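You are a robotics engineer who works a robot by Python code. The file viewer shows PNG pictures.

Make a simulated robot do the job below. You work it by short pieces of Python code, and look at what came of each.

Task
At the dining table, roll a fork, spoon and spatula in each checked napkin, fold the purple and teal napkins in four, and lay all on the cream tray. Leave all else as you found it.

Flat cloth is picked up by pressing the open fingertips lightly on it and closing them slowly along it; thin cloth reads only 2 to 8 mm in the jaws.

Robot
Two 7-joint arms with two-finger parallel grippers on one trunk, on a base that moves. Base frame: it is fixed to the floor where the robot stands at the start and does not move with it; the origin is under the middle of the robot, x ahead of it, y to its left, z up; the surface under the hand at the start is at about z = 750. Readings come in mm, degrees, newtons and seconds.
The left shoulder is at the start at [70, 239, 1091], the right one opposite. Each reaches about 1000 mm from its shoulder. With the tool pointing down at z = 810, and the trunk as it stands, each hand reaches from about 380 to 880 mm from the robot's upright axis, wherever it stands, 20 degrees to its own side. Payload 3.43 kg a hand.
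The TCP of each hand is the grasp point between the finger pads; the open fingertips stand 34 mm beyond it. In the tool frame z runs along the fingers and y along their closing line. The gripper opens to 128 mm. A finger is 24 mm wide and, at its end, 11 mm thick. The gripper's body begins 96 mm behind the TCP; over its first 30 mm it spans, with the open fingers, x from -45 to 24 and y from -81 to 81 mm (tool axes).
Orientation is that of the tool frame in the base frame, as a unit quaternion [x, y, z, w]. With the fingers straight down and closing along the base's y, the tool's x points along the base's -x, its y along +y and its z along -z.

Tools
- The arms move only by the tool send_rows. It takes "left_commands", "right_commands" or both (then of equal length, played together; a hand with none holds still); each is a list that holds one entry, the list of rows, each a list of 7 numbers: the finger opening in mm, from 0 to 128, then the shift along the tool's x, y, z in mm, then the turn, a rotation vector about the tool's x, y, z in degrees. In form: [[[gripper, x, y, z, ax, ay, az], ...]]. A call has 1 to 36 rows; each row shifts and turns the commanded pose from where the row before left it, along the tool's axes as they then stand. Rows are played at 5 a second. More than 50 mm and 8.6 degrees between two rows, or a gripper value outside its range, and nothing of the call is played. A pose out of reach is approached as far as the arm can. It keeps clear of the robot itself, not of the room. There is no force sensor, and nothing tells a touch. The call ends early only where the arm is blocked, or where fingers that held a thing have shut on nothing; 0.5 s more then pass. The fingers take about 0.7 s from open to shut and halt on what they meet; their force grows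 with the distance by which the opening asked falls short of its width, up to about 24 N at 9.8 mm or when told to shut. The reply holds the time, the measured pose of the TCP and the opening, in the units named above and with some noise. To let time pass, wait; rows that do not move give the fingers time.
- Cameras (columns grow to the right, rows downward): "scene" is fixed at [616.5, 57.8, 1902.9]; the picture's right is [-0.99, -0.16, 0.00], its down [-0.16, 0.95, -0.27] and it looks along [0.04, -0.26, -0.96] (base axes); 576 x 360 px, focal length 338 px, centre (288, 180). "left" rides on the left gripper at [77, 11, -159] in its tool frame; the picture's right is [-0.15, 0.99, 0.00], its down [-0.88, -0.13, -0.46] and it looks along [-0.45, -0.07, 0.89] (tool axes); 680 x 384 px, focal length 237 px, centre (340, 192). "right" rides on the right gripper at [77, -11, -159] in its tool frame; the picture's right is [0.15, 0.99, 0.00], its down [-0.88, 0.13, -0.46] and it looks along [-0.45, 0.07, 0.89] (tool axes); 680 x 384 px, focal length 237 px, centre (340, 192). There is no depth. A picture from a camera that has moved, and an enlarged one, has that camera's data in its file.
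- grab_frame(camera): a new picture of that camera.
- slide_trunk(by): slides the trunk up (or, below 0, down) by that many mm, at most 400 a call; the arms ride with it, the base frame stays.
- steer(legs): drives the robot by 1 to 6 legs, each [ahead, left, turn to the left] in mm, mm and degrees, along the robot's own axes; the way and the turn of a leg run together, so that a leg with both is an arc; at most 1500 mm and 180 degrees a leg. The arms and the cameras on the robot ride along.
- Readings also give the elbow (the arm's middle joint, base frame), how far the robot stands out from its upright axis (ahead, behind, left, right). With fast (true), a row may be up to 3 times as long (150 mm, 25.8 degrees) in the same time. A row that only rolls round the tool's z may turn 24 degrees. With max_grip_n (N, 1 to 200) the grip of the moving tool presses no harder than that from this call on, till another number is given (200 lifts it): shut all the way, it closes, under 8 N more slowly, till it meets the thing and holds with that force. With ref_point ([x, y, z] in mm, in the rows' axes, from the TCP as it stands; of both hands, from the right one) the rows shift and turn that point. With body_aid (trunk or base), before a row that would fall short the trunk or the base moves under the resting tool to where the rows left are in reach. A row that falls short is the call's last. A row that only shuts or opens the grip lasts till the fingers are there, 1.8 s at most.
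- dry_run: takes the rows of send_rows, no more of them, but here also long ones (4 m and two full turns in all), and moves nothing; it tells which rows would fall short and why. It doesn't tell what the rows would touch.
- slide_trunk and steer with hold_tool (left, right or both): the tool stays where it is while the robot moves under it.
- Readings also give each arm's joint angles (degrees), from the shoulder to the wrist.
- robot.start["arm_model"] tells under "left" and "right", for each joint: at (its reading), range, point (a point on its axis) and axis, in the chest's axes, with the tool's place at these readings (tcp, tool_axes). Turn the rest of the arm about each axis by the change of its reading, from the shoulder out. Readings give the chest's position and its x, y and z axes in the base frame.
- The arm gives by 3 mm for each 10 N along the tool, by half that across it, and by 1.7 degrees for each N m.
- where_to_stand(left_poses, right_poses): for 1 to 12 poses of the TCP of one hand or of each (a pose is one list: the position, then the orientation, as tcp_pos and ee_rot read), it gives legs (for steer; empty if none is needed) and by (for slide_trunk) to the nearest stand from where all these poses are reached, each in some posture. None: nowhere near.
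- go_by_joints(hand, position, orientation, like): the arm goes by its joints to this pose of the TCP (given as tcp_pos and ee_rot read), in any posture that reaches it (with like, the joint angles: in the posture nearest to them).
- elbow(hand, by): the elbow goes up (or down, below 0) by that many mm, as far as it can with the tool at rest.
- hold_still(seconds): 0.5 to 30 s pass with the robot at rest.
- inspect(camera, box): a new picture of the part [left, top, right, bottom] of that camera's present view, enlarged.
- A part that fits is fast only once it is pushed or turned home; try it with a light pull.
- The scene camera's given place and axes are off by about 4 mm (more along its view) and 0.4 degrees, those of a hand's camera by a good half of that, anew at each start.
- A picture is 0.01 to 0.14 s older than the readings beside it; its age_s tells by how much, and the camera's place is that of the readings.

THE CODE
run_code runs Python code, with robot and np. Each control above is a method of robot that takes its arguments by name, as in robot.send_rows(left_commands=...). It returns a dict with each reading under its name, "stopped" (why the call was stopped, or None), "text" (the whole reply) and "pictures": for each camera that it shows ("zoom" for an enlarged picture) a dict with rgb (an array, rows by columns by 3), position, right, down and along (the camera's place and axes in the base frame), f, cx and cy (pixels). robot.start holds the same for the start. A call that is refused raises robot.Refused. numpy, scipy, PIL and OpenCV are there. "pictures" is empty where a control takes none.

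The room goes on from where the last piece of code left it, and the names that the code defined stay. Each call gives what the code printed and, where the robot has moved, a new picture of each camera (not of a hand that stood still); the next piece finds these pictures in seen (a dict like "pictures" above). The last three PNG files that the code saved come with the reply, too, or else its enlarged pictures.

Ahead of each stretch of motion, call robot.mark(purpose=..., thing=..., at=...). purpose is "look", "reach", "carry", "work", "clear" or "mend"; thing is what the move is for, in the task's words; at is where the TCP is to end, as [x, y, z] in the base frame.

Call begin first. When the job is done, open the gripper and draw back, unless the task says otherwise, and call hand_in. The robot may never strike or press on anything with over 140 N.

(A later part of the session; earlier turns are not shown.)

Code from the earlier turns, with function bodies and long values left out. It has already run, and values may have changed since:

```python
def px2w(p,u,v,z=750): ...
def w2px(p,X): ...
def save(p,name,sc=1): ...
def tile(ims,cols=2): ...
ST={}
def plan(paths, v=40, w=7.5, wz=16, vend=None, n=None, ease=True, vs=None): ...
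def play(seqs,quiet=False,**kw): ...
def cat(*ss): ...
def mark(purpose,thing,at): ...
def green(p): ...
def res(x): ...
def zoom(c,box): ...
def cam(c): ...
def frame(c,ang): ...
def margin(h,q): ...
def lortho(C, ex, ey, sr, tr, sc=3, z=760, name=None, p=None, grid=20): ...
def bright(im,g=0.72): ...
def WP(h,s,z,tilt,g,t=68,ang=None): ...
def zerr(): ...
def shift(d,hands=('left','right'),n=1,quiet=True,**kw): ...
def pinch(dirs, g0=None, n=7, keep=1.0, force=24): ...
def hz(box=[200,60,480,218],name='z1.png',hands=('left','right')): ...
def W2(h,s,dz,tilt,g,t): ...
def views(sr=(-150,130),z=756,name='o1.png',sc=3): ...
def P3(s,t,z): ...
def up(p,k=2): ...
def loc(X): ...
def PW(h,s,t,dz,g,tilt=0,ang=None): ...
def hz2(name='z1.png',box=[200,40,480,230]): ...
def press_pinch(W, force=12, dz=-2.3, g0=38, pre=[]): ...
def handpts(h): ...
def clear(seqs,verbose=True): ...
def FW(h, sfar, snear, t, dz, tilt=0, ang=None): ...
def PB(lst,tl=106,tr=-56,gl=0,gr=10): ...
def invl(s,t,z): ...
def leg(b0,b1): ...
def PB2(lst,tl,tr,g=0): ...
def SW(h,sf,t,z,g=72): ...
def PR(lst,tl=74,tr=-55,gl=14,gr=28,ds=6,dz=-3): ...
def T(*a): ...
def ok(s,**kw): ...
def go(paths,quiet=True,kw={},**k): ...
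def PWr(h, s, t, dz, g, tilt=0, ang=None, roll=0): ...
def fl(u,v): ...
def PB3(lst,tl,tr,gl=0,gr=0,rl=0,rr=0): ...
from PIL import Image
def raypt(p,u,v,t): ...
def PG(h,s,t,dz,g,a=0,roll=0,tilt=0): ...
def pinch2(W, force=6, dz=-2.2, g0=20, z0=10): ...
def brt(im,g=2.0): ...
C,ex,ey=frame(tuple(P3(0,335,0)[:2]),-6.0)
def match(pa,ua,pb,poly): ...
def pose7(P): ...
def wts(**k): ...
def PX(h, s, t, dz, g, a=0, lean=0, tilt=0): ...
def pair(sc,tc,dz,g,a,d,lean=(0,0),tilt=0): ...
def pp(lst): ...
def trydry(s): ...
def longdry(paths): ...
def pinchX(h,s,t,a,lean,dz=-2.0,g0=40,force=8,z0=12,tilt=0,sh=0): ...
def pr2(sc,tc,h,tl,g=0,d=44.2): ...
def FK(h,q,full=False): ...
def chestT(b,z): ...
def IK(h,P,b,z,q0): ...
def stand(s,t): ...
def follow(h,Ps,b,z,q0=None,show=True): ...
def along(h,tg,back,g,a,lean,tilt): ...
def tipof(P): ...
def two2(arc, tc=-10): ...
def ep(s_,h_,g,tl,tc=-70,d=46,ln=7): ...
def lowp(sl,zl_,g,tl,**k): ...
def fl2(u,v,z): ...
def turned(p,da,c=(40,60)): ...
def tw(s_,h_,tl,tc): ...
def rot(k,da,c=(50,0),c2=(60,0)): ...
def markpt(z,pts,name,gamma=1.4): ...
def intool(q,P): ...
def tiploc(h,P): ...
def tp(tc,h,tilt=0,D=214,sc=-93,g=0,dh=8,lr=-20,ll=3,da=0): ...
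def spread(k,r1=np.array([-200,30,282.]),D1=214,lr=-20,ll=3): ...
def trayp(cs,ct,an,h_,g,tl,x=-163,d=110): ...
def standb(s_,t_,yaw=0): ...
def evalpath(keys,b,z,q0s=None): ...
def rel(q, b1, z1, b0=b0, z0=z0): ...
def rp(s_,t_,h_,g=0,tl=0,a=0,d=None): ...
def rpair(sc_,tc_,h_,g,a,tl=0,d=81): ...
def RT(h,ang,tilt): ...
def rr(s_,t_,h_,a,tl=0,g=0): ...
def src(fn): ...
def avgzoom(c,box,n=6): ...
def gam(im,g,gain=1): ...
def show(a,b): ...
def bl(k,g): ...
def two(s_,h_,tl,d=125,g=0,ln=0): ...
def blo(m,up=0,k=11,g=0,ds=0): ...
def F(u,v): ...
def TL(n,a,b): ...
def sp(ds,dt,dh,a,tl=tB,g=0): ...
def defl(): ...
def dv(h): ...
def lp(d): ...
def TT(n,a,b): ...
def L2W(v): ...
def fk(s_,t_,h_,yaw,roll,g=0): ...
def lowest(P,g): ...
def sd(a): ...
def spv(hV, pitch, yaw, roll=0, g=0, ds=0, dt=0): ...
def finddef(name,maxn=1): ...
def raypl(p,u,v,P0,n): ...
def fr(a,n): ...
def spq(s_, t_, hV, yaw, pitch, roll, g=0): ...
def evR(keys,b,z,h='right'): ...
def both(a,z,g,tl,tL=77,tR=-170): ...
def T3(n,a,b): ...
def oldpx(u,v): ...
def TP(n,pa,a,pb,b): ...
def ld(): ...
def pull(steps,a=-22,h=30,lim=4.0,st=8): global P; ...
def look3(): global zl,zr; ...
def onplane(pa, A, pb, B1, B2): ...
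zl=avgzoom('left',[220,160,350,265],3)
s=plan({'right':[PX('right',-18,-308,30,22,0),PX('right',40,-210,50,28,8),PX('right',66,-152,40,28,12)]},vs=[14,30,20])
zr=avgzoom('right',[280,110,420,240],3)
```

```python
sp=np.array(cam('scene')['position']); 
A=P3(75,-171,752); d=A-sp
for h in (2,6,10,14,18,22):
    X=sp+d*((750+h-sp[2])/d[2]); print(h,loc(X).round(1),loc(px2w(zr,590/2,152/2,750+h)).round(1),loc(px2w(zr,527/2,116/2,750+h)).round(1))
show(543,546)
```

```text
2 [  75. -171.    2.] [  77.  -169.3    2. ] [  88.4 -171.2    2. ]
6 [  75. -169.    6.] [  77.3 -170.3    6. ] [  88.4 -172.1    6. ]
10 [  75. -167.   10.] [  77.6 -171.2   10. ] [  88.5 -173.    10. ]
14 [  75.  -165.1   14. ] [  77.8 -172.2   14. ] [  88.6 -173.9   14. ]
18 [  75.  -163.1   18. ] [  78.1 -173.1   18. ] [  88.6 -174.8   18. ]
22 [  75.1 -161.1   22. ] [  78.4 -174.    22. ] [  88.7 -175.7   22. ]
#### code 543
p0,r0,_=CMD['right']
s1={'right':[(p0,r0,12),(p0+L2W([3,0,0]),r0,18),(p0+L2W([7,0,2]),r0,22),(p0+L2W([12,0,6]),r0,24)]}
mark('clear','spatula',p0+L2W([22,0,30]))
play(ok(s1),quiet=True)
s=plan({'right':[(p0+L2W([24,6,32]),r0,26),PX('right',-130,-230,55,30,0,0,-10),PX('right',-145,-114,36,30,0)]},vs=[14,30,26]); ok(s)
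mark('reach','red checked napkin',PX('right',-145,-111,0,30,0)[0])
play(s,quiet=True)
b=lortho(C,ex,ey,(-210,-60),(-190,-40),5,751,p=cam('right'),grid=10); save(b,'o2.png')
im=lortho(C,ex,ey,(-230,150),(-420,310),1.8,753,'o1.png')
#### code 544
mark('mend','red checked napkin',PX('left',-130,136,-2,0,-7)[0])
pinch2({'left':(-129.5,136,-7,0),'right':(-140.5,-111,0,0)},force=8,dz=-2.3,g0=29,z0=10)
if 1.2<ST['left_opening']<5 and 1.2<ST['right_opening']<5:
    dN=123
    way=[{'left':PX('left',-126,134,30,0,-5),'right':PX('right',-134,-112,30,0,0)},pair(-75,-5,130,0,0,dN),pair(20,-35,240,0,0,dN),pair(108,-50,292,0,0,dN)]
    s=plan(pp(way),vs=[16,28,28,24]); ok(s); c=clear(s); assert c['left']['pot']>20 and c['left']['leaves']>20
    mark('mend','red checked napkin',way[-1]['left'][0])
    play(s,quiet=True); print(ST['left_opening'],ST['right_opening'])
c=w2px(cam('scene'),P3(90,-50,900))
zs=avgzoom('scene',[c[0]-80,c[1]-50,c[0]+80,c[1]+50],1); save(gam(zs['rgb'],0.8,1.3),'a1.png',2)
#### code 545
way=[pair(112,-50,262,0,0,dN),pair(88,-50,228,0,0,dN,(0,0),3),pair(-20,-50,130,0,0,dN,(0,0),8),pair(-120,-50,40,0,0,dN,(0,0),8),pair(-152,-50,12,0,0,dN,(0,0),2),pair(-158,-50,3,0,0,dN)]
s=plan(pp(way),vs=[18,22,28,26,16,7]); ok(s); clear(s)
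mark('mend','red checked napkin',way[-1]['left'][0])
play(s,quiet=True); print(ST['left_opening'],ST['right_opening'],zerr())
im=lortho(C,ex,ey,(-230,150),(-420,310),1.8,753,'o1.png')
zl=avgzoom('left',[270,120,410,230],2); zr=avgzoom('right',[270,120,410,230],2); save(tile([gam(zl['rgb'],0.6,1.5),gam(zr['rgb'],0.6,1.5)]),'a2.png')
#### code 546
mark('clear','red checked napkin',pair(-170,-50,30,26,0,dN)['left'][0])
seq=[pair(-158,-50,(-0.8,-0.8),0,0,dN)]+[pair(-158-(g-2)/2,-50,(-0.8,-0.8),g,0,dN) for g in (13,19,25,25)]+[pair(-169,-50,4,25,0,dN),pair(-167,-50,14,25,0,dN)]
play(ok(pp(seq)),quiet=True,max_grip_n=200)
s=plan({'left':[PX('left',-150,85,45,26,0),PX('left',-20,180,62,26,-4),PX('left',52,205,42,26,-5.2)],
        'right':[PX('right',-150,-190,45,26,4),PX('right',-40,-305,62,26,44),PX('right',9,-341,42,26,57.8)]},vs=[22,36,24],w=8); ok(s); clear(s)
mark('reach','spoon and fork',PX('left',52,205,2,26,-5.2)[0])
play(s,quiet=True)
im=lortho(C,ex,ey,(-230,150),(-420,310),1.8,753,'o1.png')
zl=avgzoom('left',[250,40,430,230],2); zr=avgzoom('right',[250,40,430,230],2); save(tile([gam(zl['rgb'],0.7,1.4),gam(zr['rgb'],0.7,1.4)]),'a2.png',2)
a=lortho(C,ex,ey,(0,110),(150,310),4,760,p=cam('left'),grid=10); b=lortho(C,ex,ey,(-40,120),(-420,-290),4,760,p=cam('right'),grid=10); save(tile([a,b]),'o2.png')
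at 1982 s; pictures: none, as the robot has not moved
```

```python
a_=13; d_=np.array([np.cos(np.radians(a_)),np.sin(np.radians(a_))]); F_=np.array([85.5,-158.5])
s=plan({'right':[PX('right',*(F_-7*d_),20,22,a_),PX('right',*(F_-7*d_),4.6,22,a_)]},vs=[14,6])
s=cat(s,{'right':[PX('right',*(F_+o*d_),4.6,g,a_) for o,g in ((-4.5,17),(-2,12),(0,7),(0.5,3),(0.5,0),(0.5,0))]}); ok(s)
mark('mend','blue checked napkin',s['right'][-1][0])
play(s,quiet=True,max_grip_n=12); print(ST['right_opening'],zerr())
zr=avgzoom('right',[280,110,420,240],2); save(gam(zr['rgb'],0.7,1.4),'a.png',2)
if 1.2<ST['right_opening']<5:
    way=[{'left':PX('left',104,70,72,0,-1),'right':PX('right',88,-160,30,0,9)},{'left':PX('left',98,74,140,0,0),'right':PX('right',94,-162,130,0,3)},pair(94,-44,282,0,0,119)]
    s=plan(pp(way),vs=[14,24,26]); ok(s); cl=clear(s); assert cl['left']['pot']>20 and cl['left']['leaves']>20
    mark('mend','blue checked napkin',way[-1]['left'][0])
    play(s,quiet=True); print(ST['left_opening'],ST['right_opening'],ld())
c=w2px(cam('scene'),P3(90,-50,900))
zs=avgzoom('scene',[c[0]-80,c[1]-50,c[0]+80,c[1]+50],2); save(gam(zs['rgb'],0.8,1.3),'b.png',2)
```

```text
1.7 {'left': (np.float64(812.6), np.float64(1.1)), 'right': (np.float64(751.8), np.float64(-1.0))}
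{'left': {'pot': 68, 'leaves': 79, 'body_z': 195}, 'right': {'pot': 221, 'leaves': 239, 'body_z': 141}}
2.0 1.7 (array([-0.3, -0.8, -0.4]), array([ 0.1,  0.1, -0.2]))
at 1989 s; pictures: scene, right, left, a.png, b.png
```

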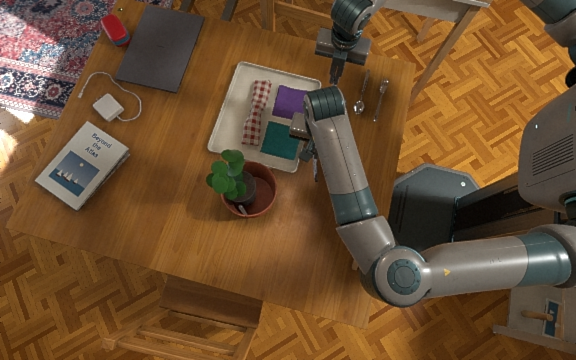

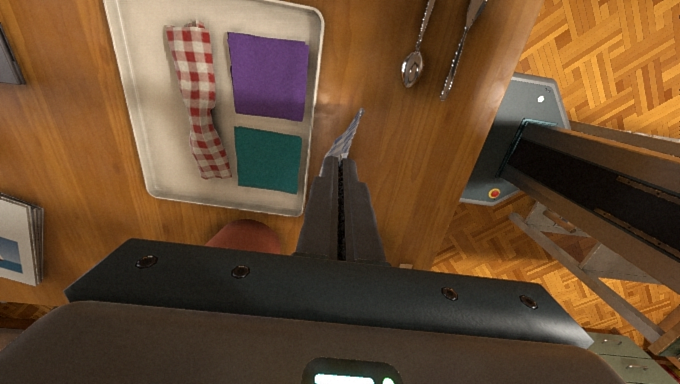

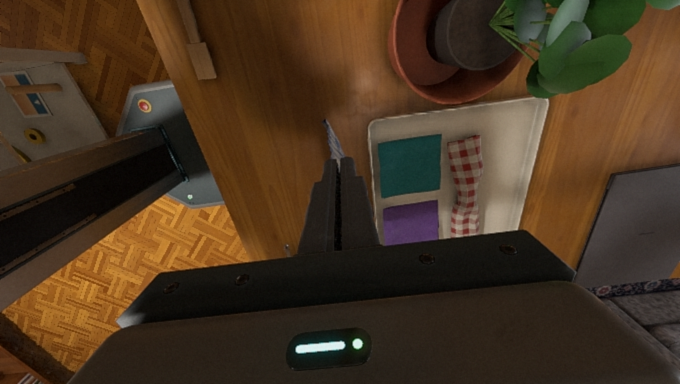

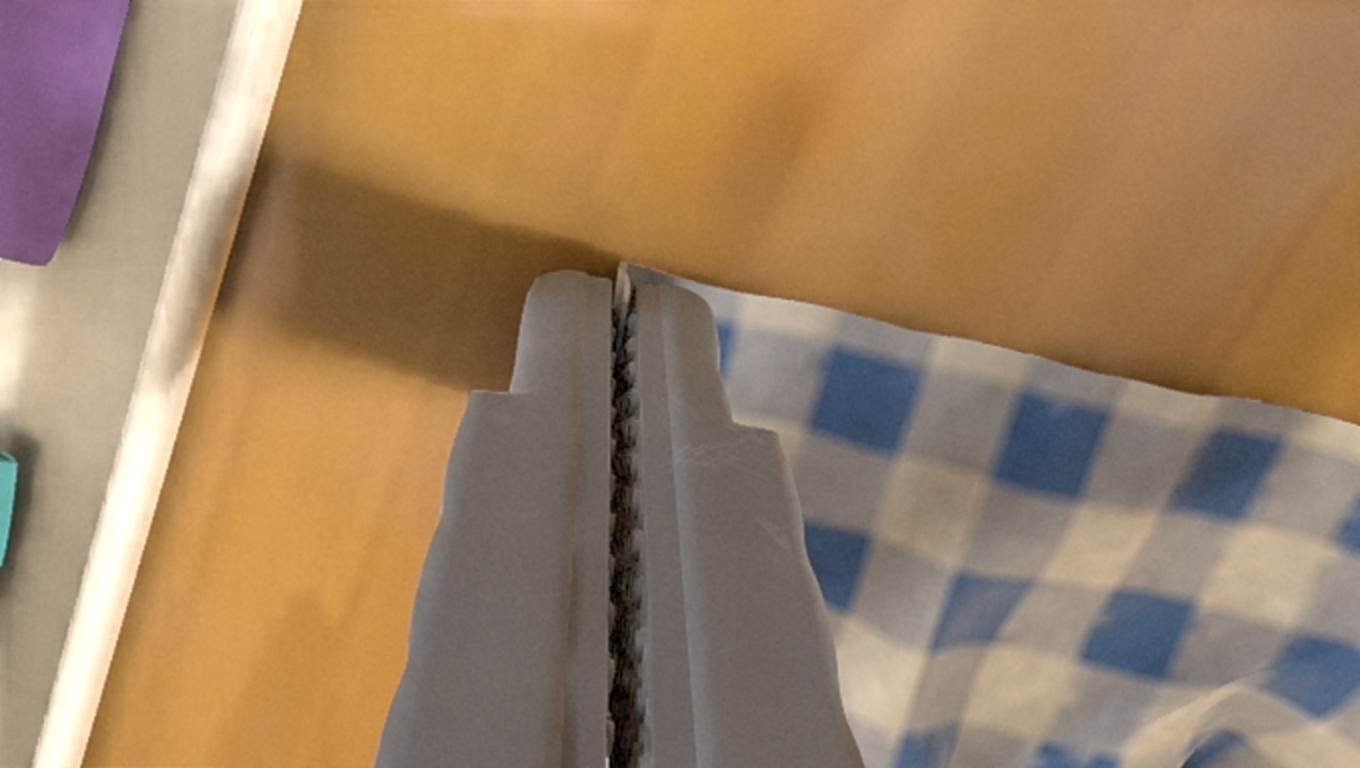

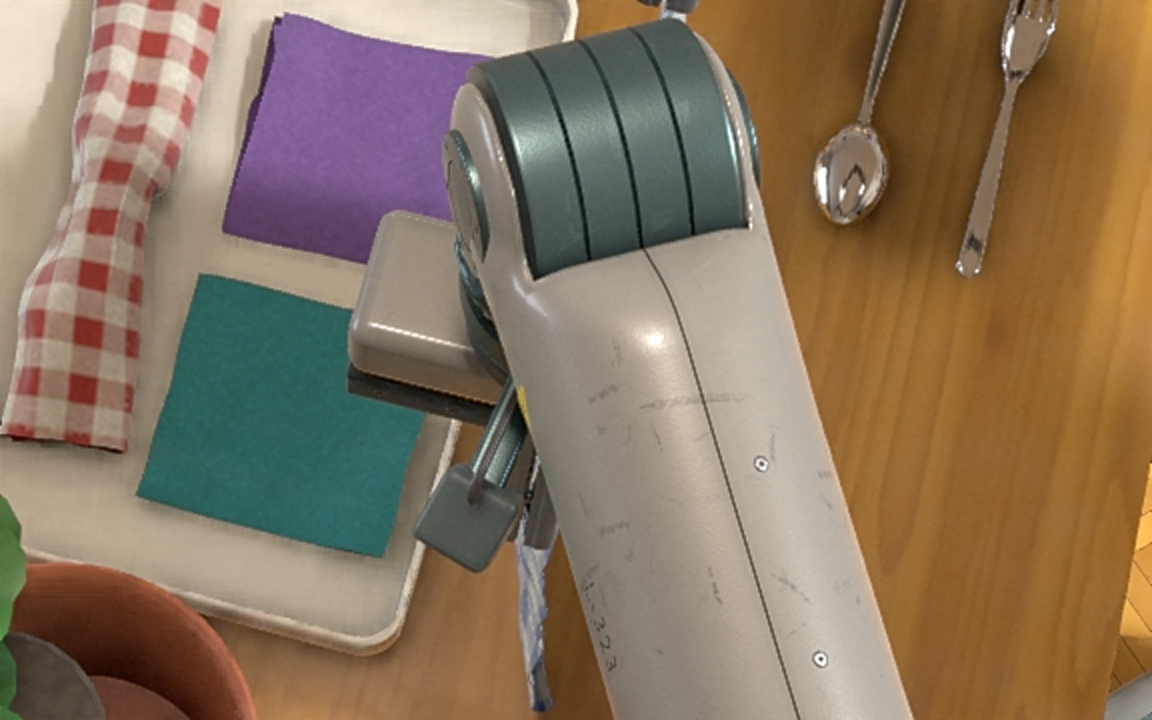

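```python
pl=cam('left'); pr=cam('right')
X=T((zs,541/2,710/2),(pl,325,120)); print(loc(px2w(pr,362,109,750+X[2])))
dN=119.5; tc=-45
way=[pair(98,tc,256,0,0,dN),pair(74,tc,224,0,0,dN,(0,0),3),pair(-34,tc,128,0,0,dN,(0,0),8),pair(-134,tc,40,0,0,dN,(0,0),12),pair(-164,tc,14,0,0,dN,(0,0),18),pair(-170,tc,8,0,0,dN,(0,0),20)]
s=plan(pp(way),vs=[18,22,28,26,16,7]); ok(s); clear(s)
mark('mend','blue checked napkin',way[-1]['left'][0])
play(s,quiet=True); print(ST['left_opening'],ST['right_opening'],zerr())
im=lortho(C,ex,ey,(-230,150),(-420,310),1.8,753,'o1.png')
zl=avgzoom('left',[270,120,410,230],2); zr=avgzoom('right',[270,120,410,230],2); save(tile([gam(zl['rgb'],0.6,1.5),gam(zr['rgb'],0.6,1.5)]),'a2.png')
```

```text
[66.6 78.9 43.1] [0.9 0.9]
[  59.  -186.    43.1]
{'left': {'pot': 139, 'leaves': 137, 'body_z': 103}, 'right': {'pot': 292, 'leaves': 272, 'body_z': 100}}
2.0 1.7 {'left': (np.float64(758.3), np.float64(0.9)), 'right': (np.float64(752.6), np.float64(-1.5))}
at 1995 s; pictures: scene, right, left, o1.png, a2.png
```

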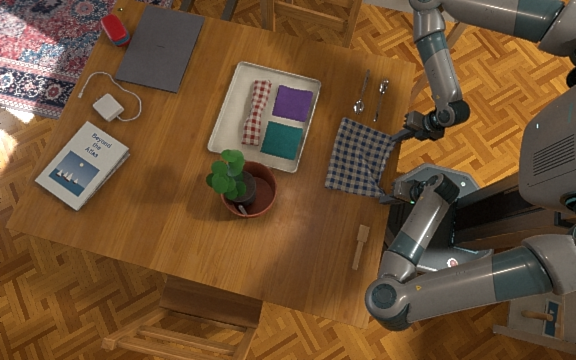

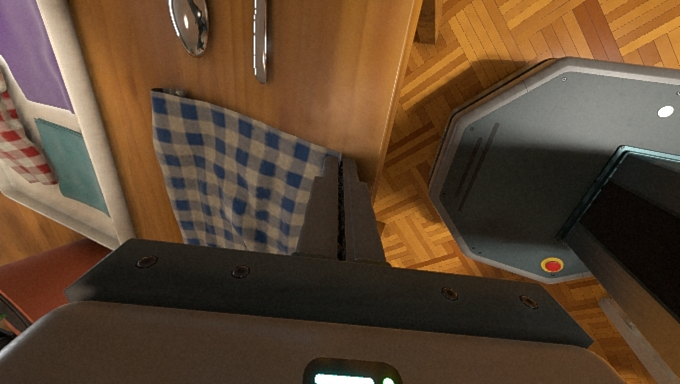

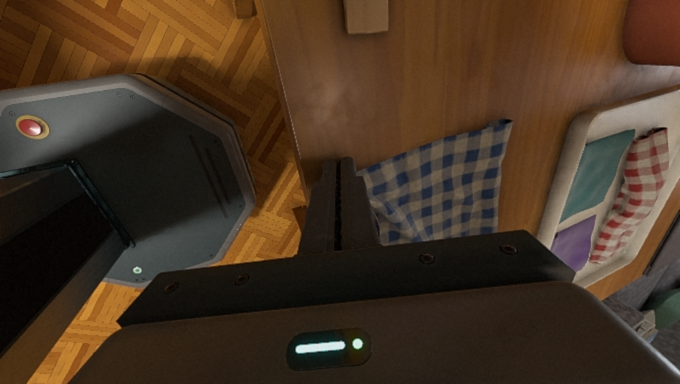

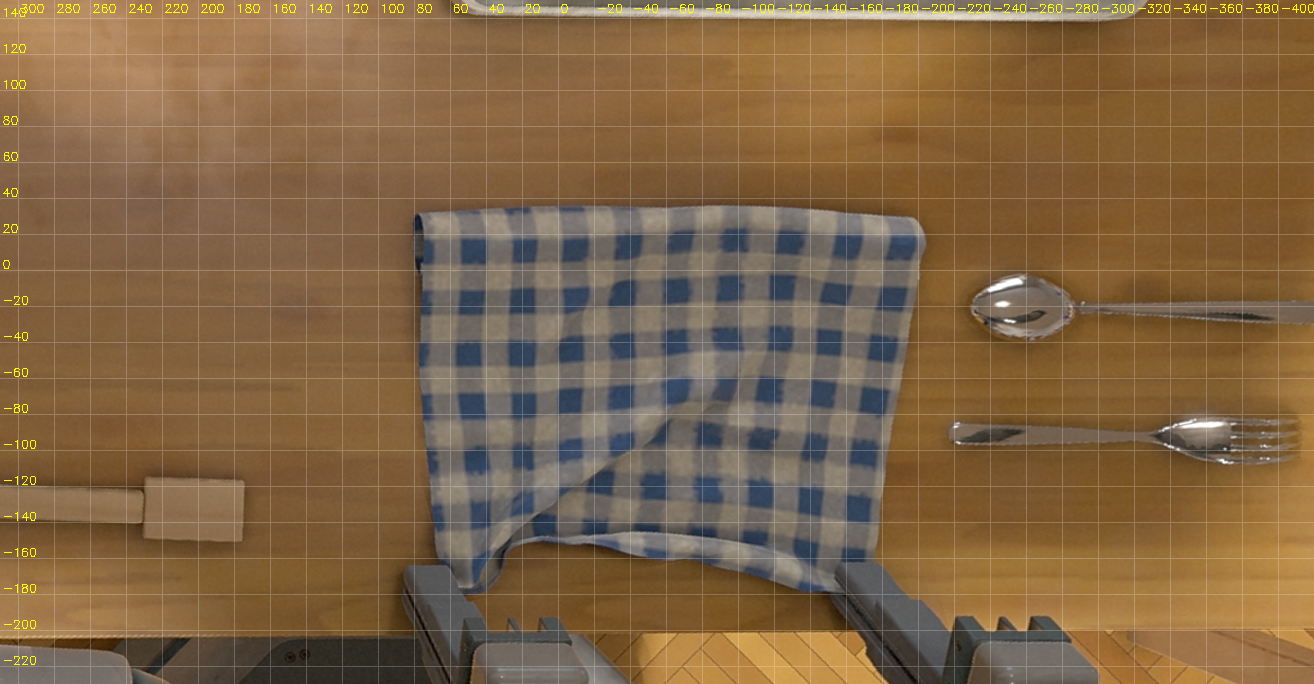

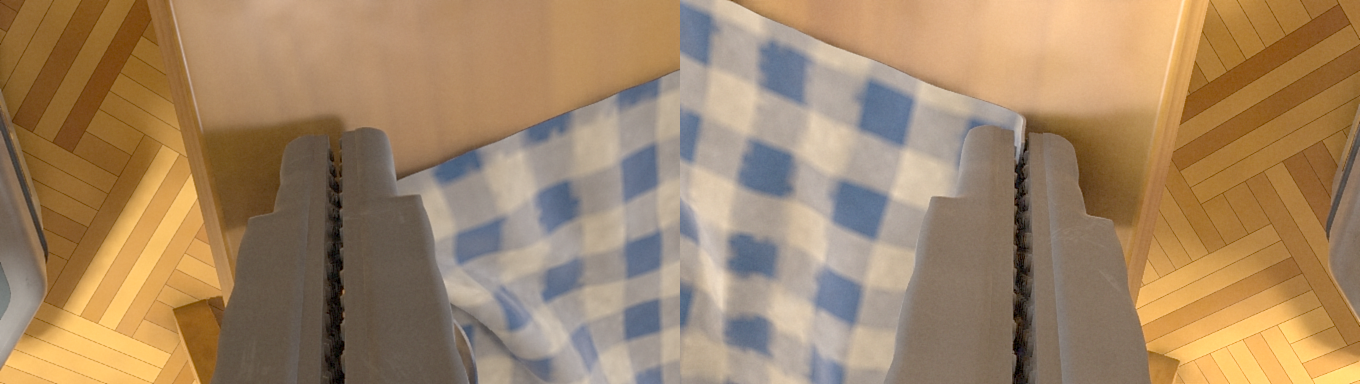

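```python
tc=-44
way=[pair(-168,tc,40,0,0,122,(0,0),14),pair(-160,tc,150,0,0,125,(0,0),2),pair(-162,tc,276,0,0,126,(0,0),-4)]
s=plan(pp(way),vs=[16,28,26]); ok(s); clear(s)
mark('mend','blue checked napkin',pair(70,tc,8,0,0,126)['left'][0])
play(s,quiet=True); print(ST['left_opening'],ST['right_opening'],ld())
c=w2px(cam('scene'),P3(-160,-50,900))
zs=avgzoom('scene',[c[0]-80,c[1]-60,c[0]+80,c[1]+60],2); save(gam(zs['rgb'],0.8,1.3),'b.png',2)
zl=avgzoom('left',[270,80,410,200],2); zr=avgzoom('right',[270,80,410,200],2); save(gam(zl['rgb'],0.6,1.5),'a.png',2); save(gam(zr['rgb'],0.6,1.5),'c.png',2)
```

```text
{'left': {'pot': 303, 'leaves': 346, 'body_z': 116}, 'right': {'pot': 409, 'leaves': 424, 'body_z': 112}}
2.0 1.7 (array([-0.2, -0.7, -0.6]), array([-0.3, -0.6, -0.5]))
at 1998 s; pictures: scene, right, left, b.png, a.png, c.png
```

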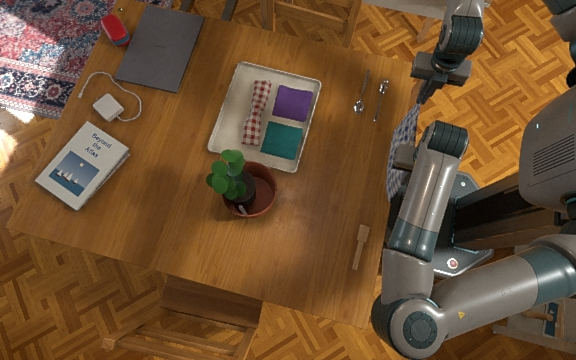

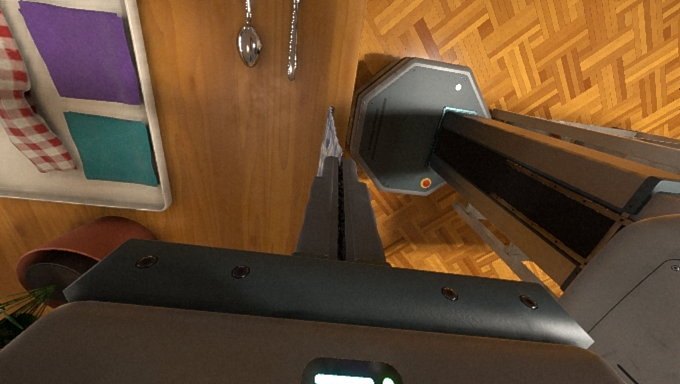

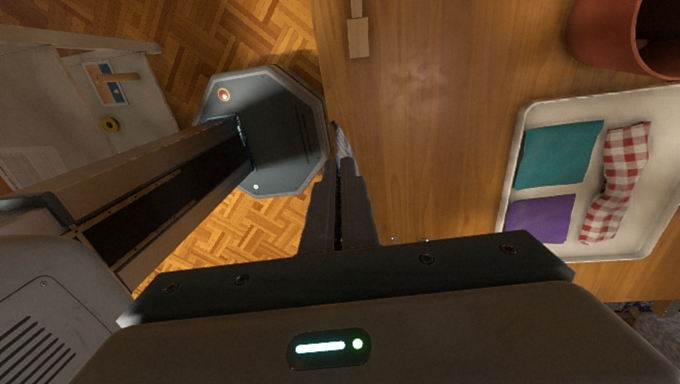

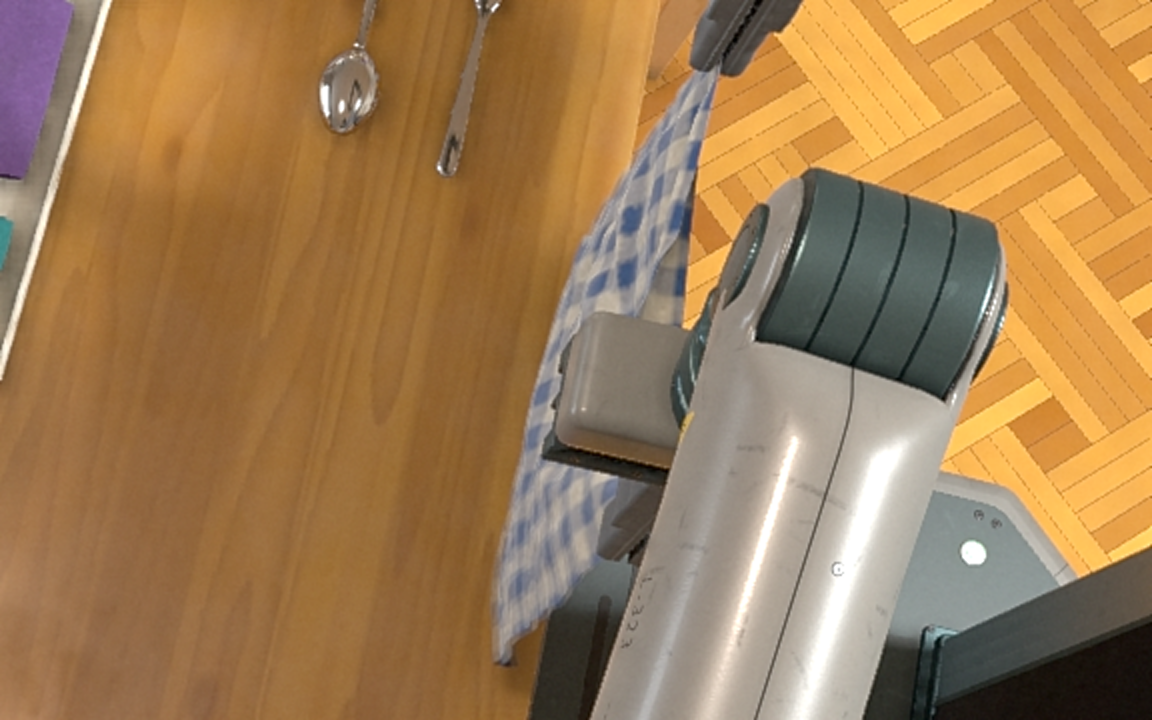

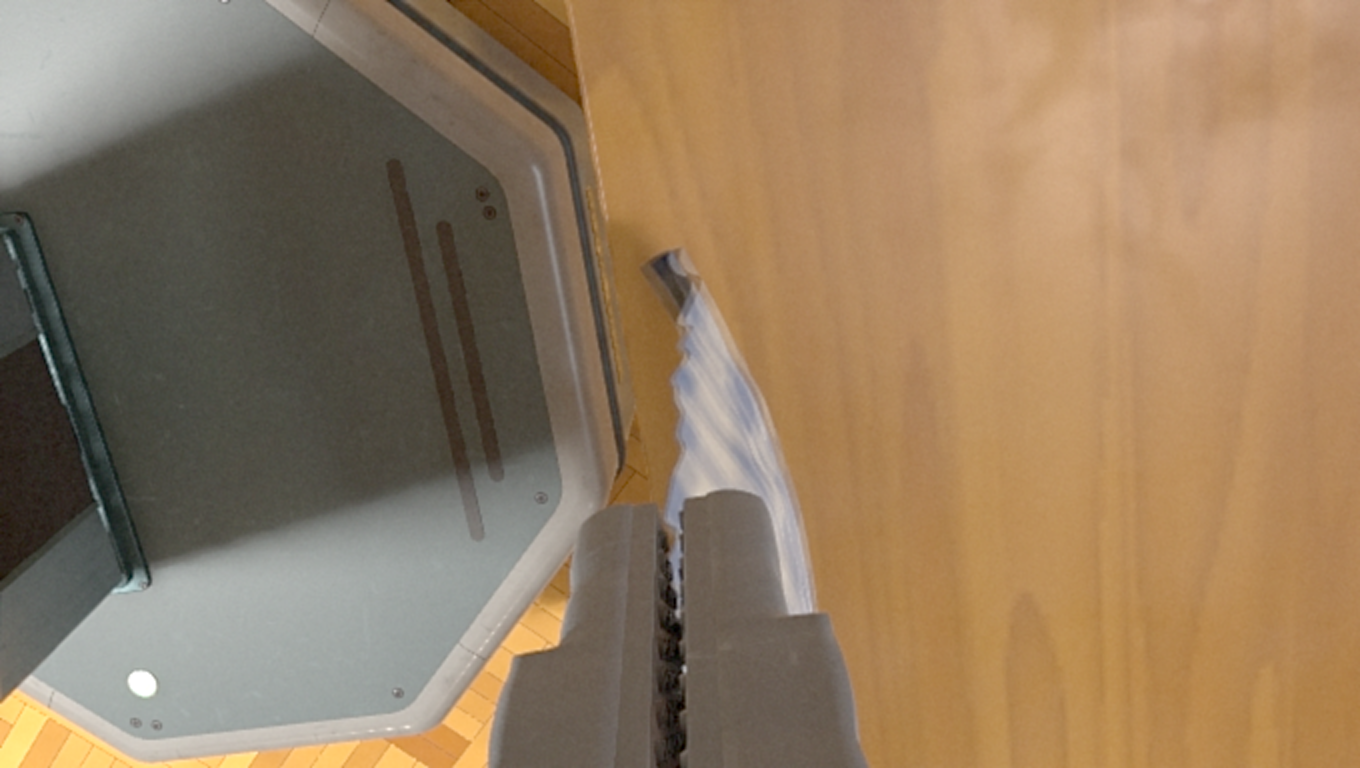

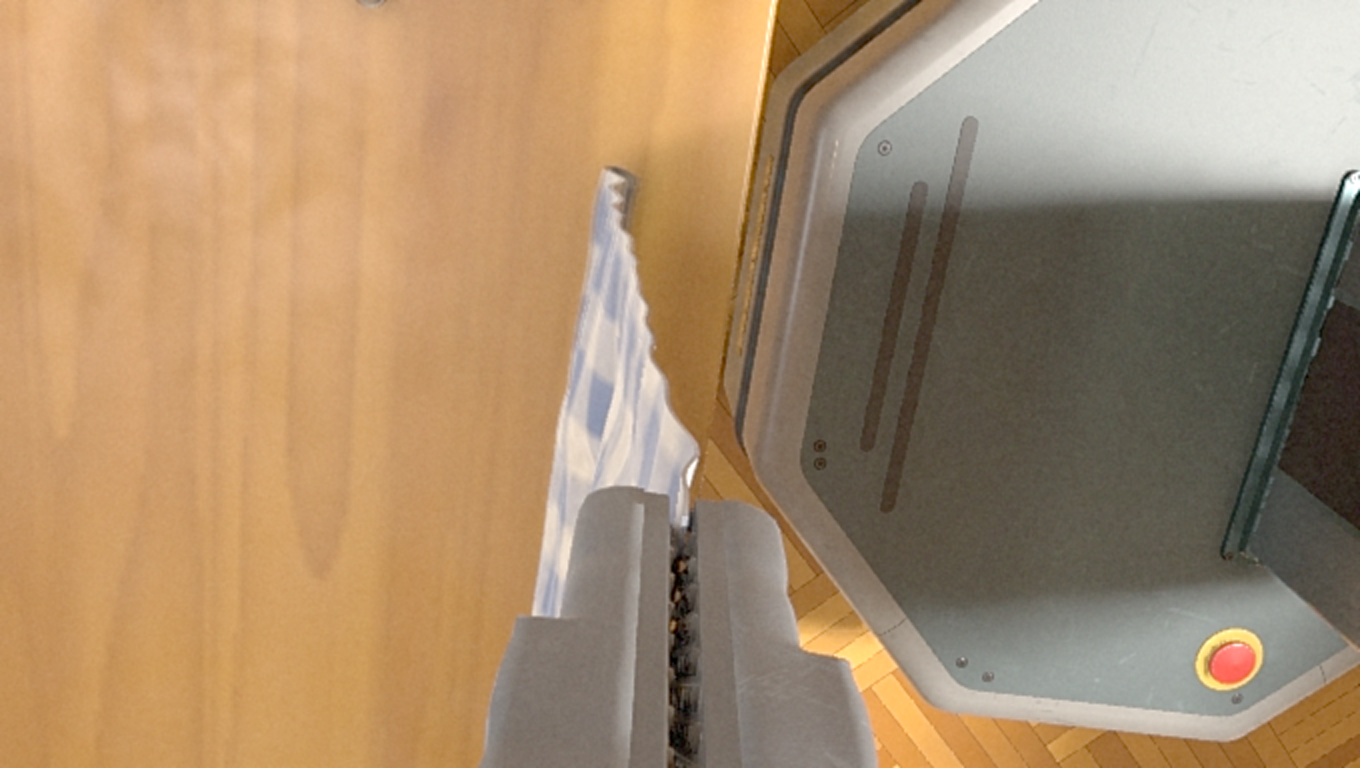

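```python
dN=127; 
way=[pair(-160,tc,246,0,0,dN,(0,0),-4),pair(-136,tc,220,0,0,dN,(0,0),-6),pair(-90,tc,188,0,0,dN,(0,0),-8),pair(-15,tc,120,0,0,dN,(0,0),-8),pair(44,tc,46,0,0,dN,(0,0),-8),pair(62,tc,16,0,0,dN,(0,0),-8),pair(66,tc,8,0,0,dN,(0,0),-8)]
s=plan(pp(way),vs=[16,20,26,28,26,16,7]); ok(s); cl=clear(s); assert cl['left']['pot']>15
mark('mend','blue checked napkin',way[-1]['left'][0])
play(s,quiet=True); print(ST['left_opening'],ST['right_opening'],ld())
im=lortho(C,ex,ey,(-230,150),(-420,310),1.8,753,'o1.png')
pl=cam('left'); pr=cam('right'); save(gam(pl['rgb'],0.7,1.3),'a.png',2); save(gam(pr['rgb'],0.7,1.3),'c.png',2)
```

```text
{'left': {'pot': 30, 'leaves': 92, 'body_z': 127}, 'right': {'pot': 246, 'leaves': 260, 'body_z': 123}}
2.0 1.7 (array([-0.7, -0.8, -0.6]), array([ 0.1, -0.8, -0.8]))
at 2006 s; pictures: scene, right, left, o1.png, a.png, c.png
```

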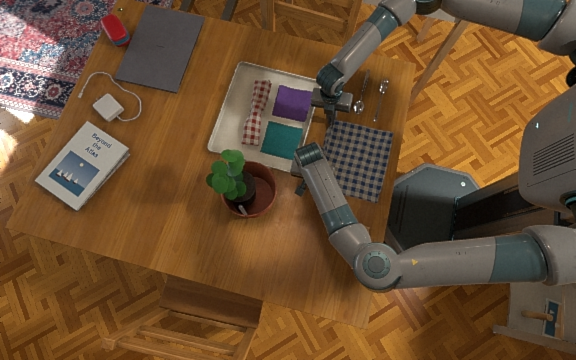

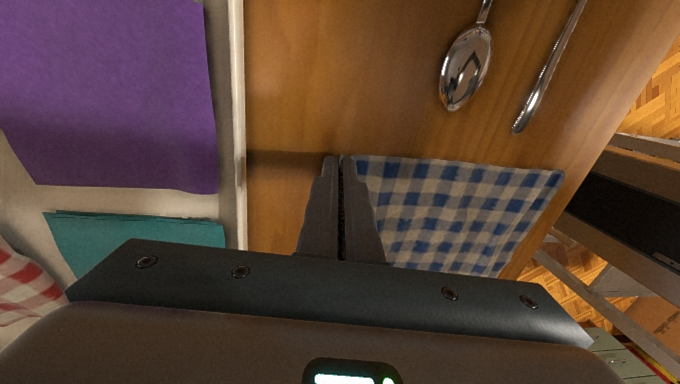

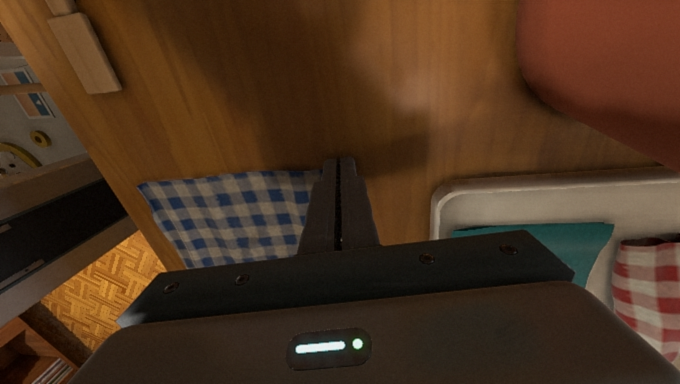

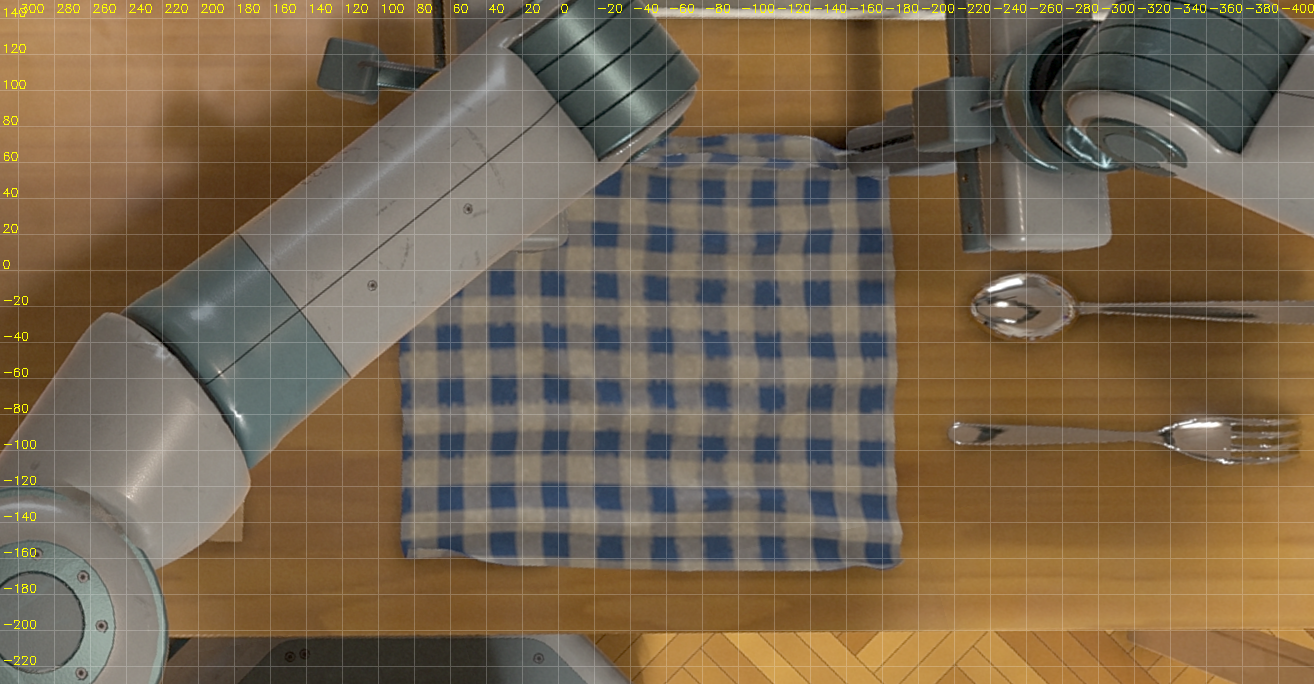

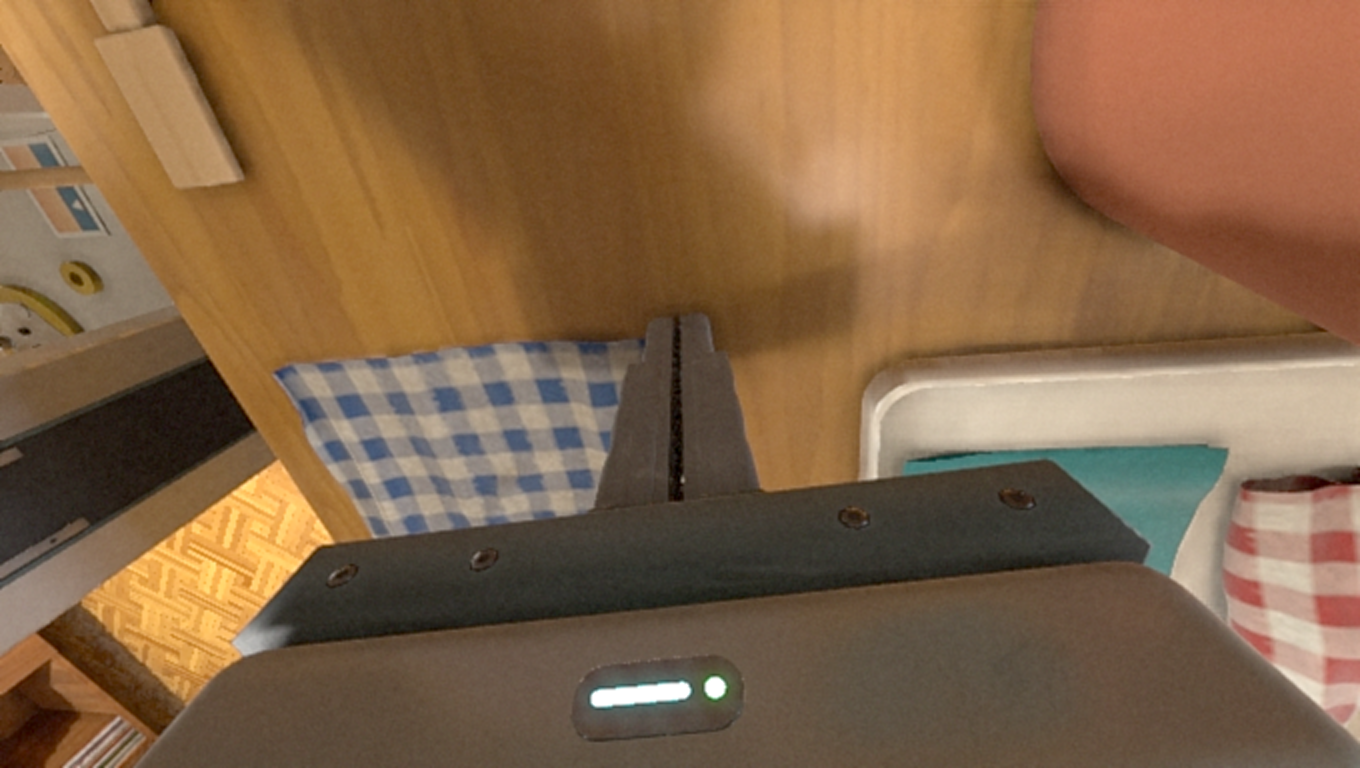

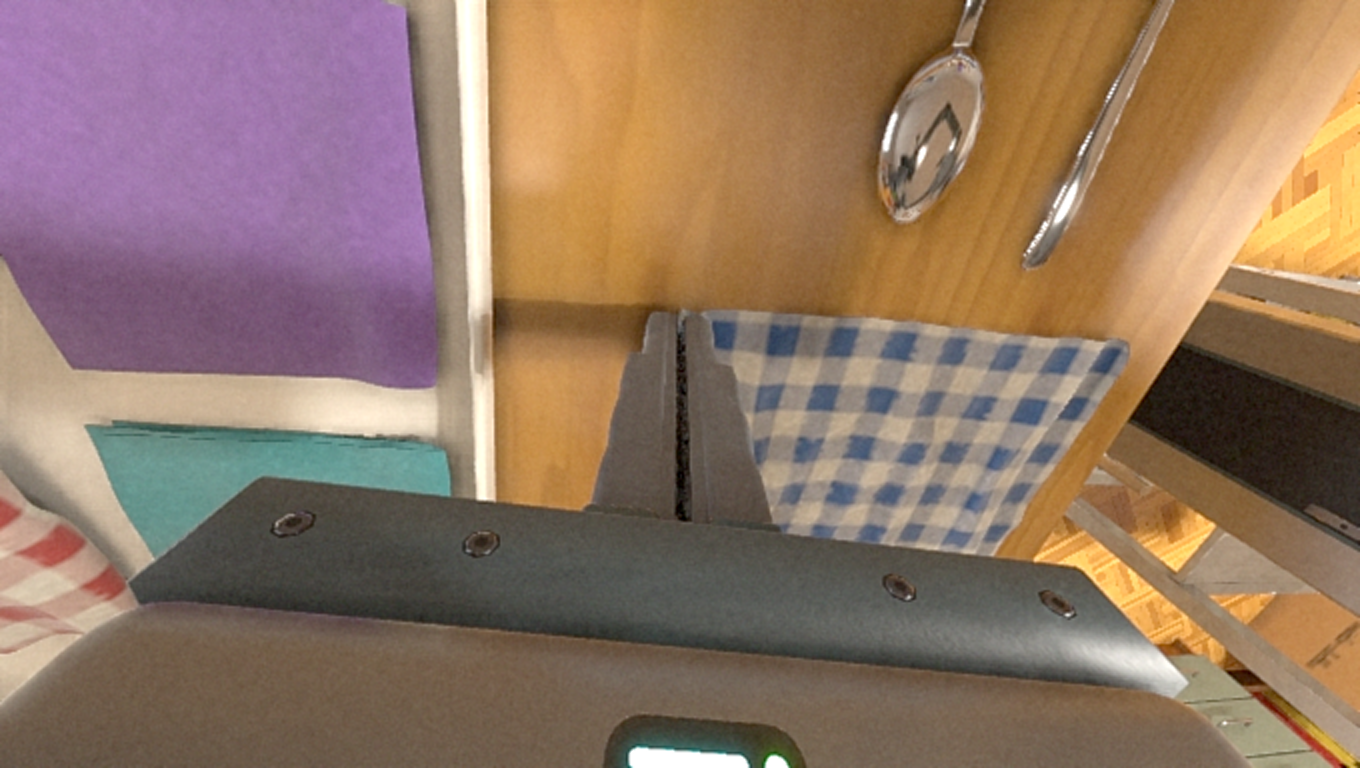

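```python
zl=avgzoom('left',[125,160,205,270],4); save(gam(zl['rgb'],0.6,1.5),'a.png',2)
zr=avgzoom('right',[490,150,580,280],4); save(gam(zr['rgb'],0.7,1.3),'c.png',2)
lortho(C,ex,ey,(-200,-90),(-200,100),4.5,755,'o1.png',grid=0)
```

```text
at 2006 s; pictures: a.png, c.png, o1.png
```

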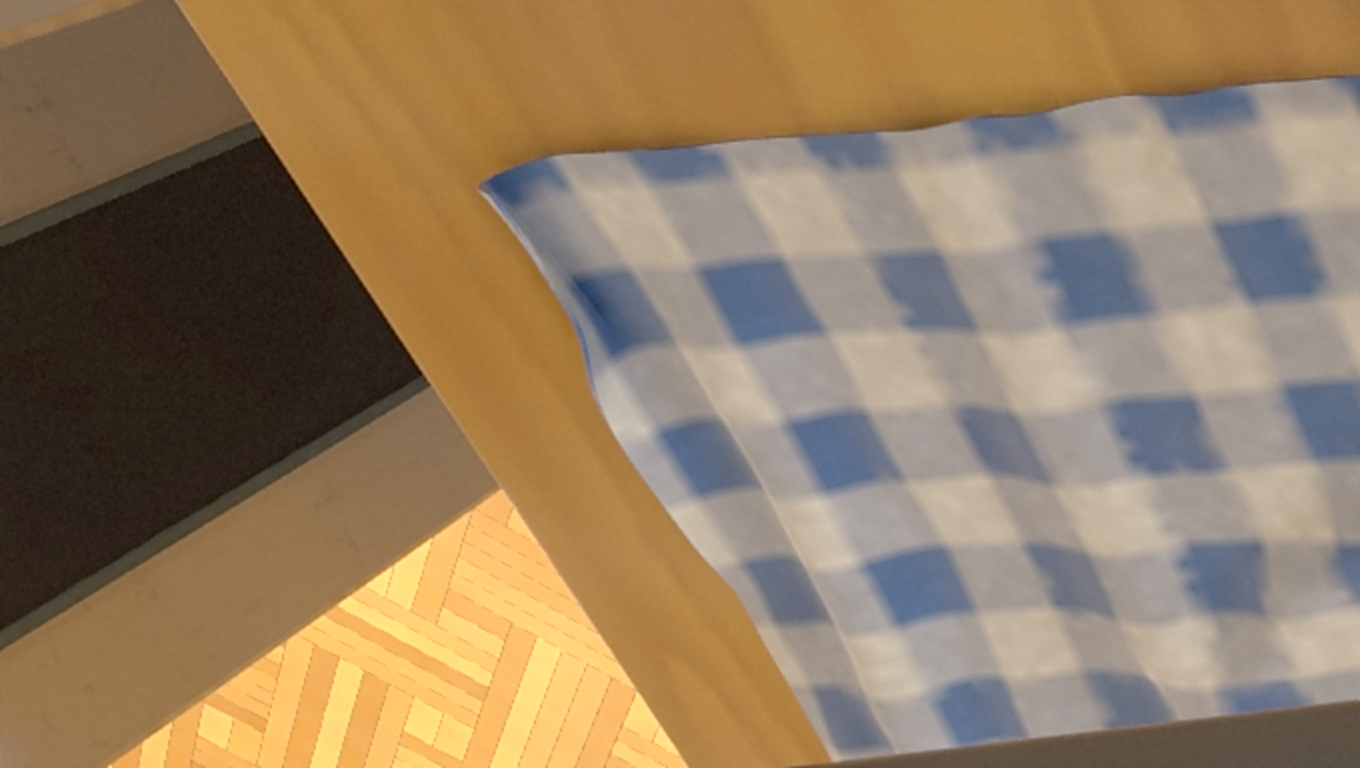

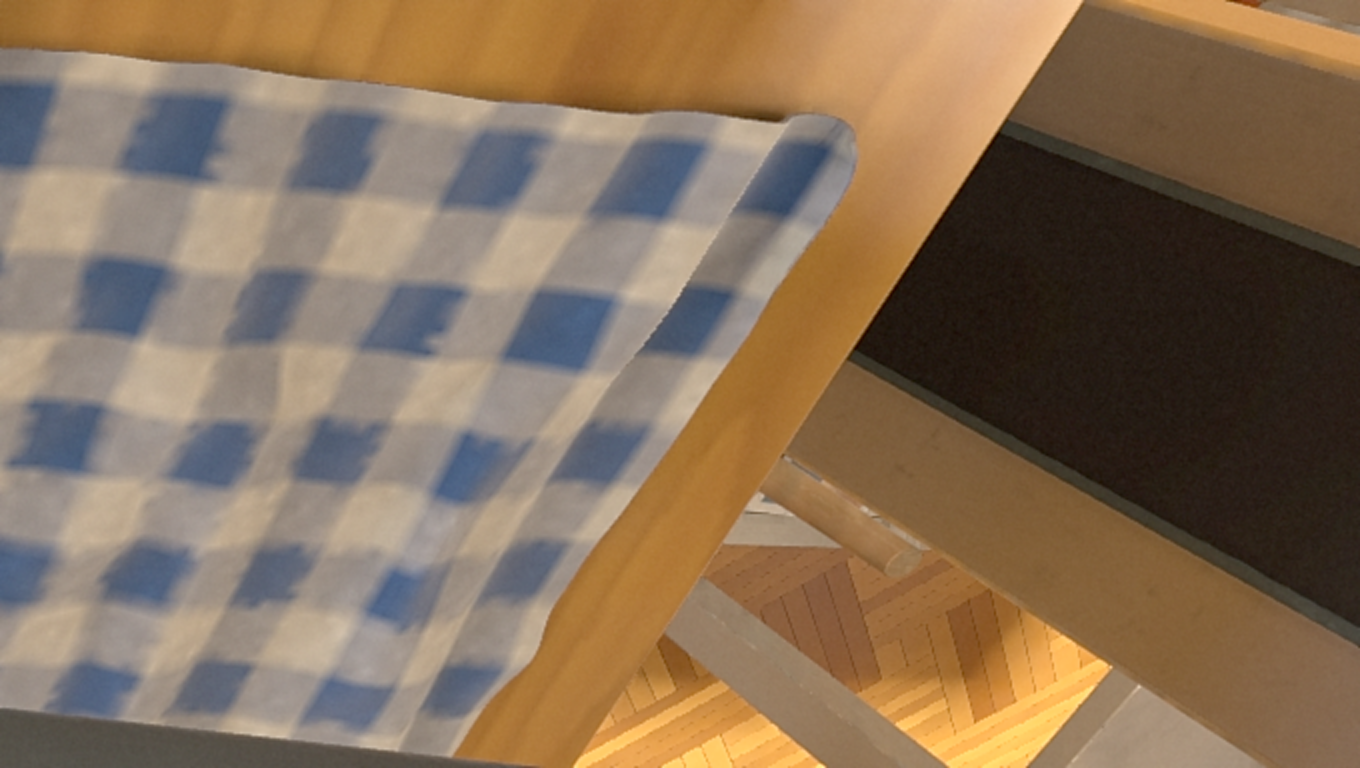

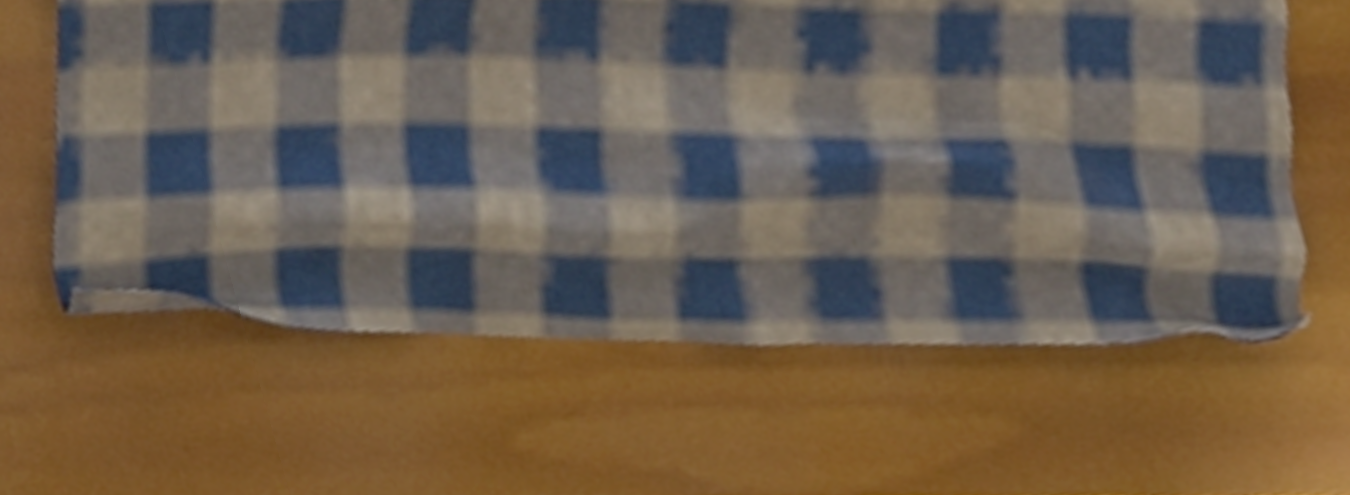

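```python
mark('clear','blue checked napkin',pair(72,tc,40,20,0,dN)['left'][0])
seq=[pair(66,tc,7,0,0,dN,(0,0),-8),pair(69,tc,7,12,0,dN,(0,0),-8),pair(72,tc,7,18,0,dN,(0,0),-8),pair(73,tc,8,18,0,dN,(0,0),-8)]
play(ok(pp(seq)),quiet=True,max_grip_n=200)
s=plan({'left':[PX('left',73,84,30,18,0,0,-8),PX('left',30,92,70,24,0,0,-14),PX('left',-10,95,90,26,0,0,-22)],
        'right':[PX('right',73,-173,30,20,0,0,-7),PX('right',-30,-310,58,32,0),PX('right',-92,-373,34,36,0)]},vs=[12,32,26]); ok(s); cl=clear(s); assert cl['left']['pot']>15
mark('reach','fork',PX('right',-92,-373,8,36,0)[0])
play(s,quiet=True)
im=lortho(C,ex,ey,(-200,130),(-300,140),3,753,'o1.png')
zr=avgzoom('right',[260,90,420,270],3); save(gam(zr['rgb'],0.7,1.2),'c.png',2)
lortho(C,ex,ey,(-130,-50),(-430,-270),7,762,'o2.png',p=cam('right'),grid=10)
```

```text
{'left': {'pot': 26, 'leaves': 84, 'body_z': 133}, 'right': {'pot': 244, 'leaves': 258, 'body_z': 130}}
at 2011 s; pictures: scene, right, left, o1.png, c.png, o2.png
```

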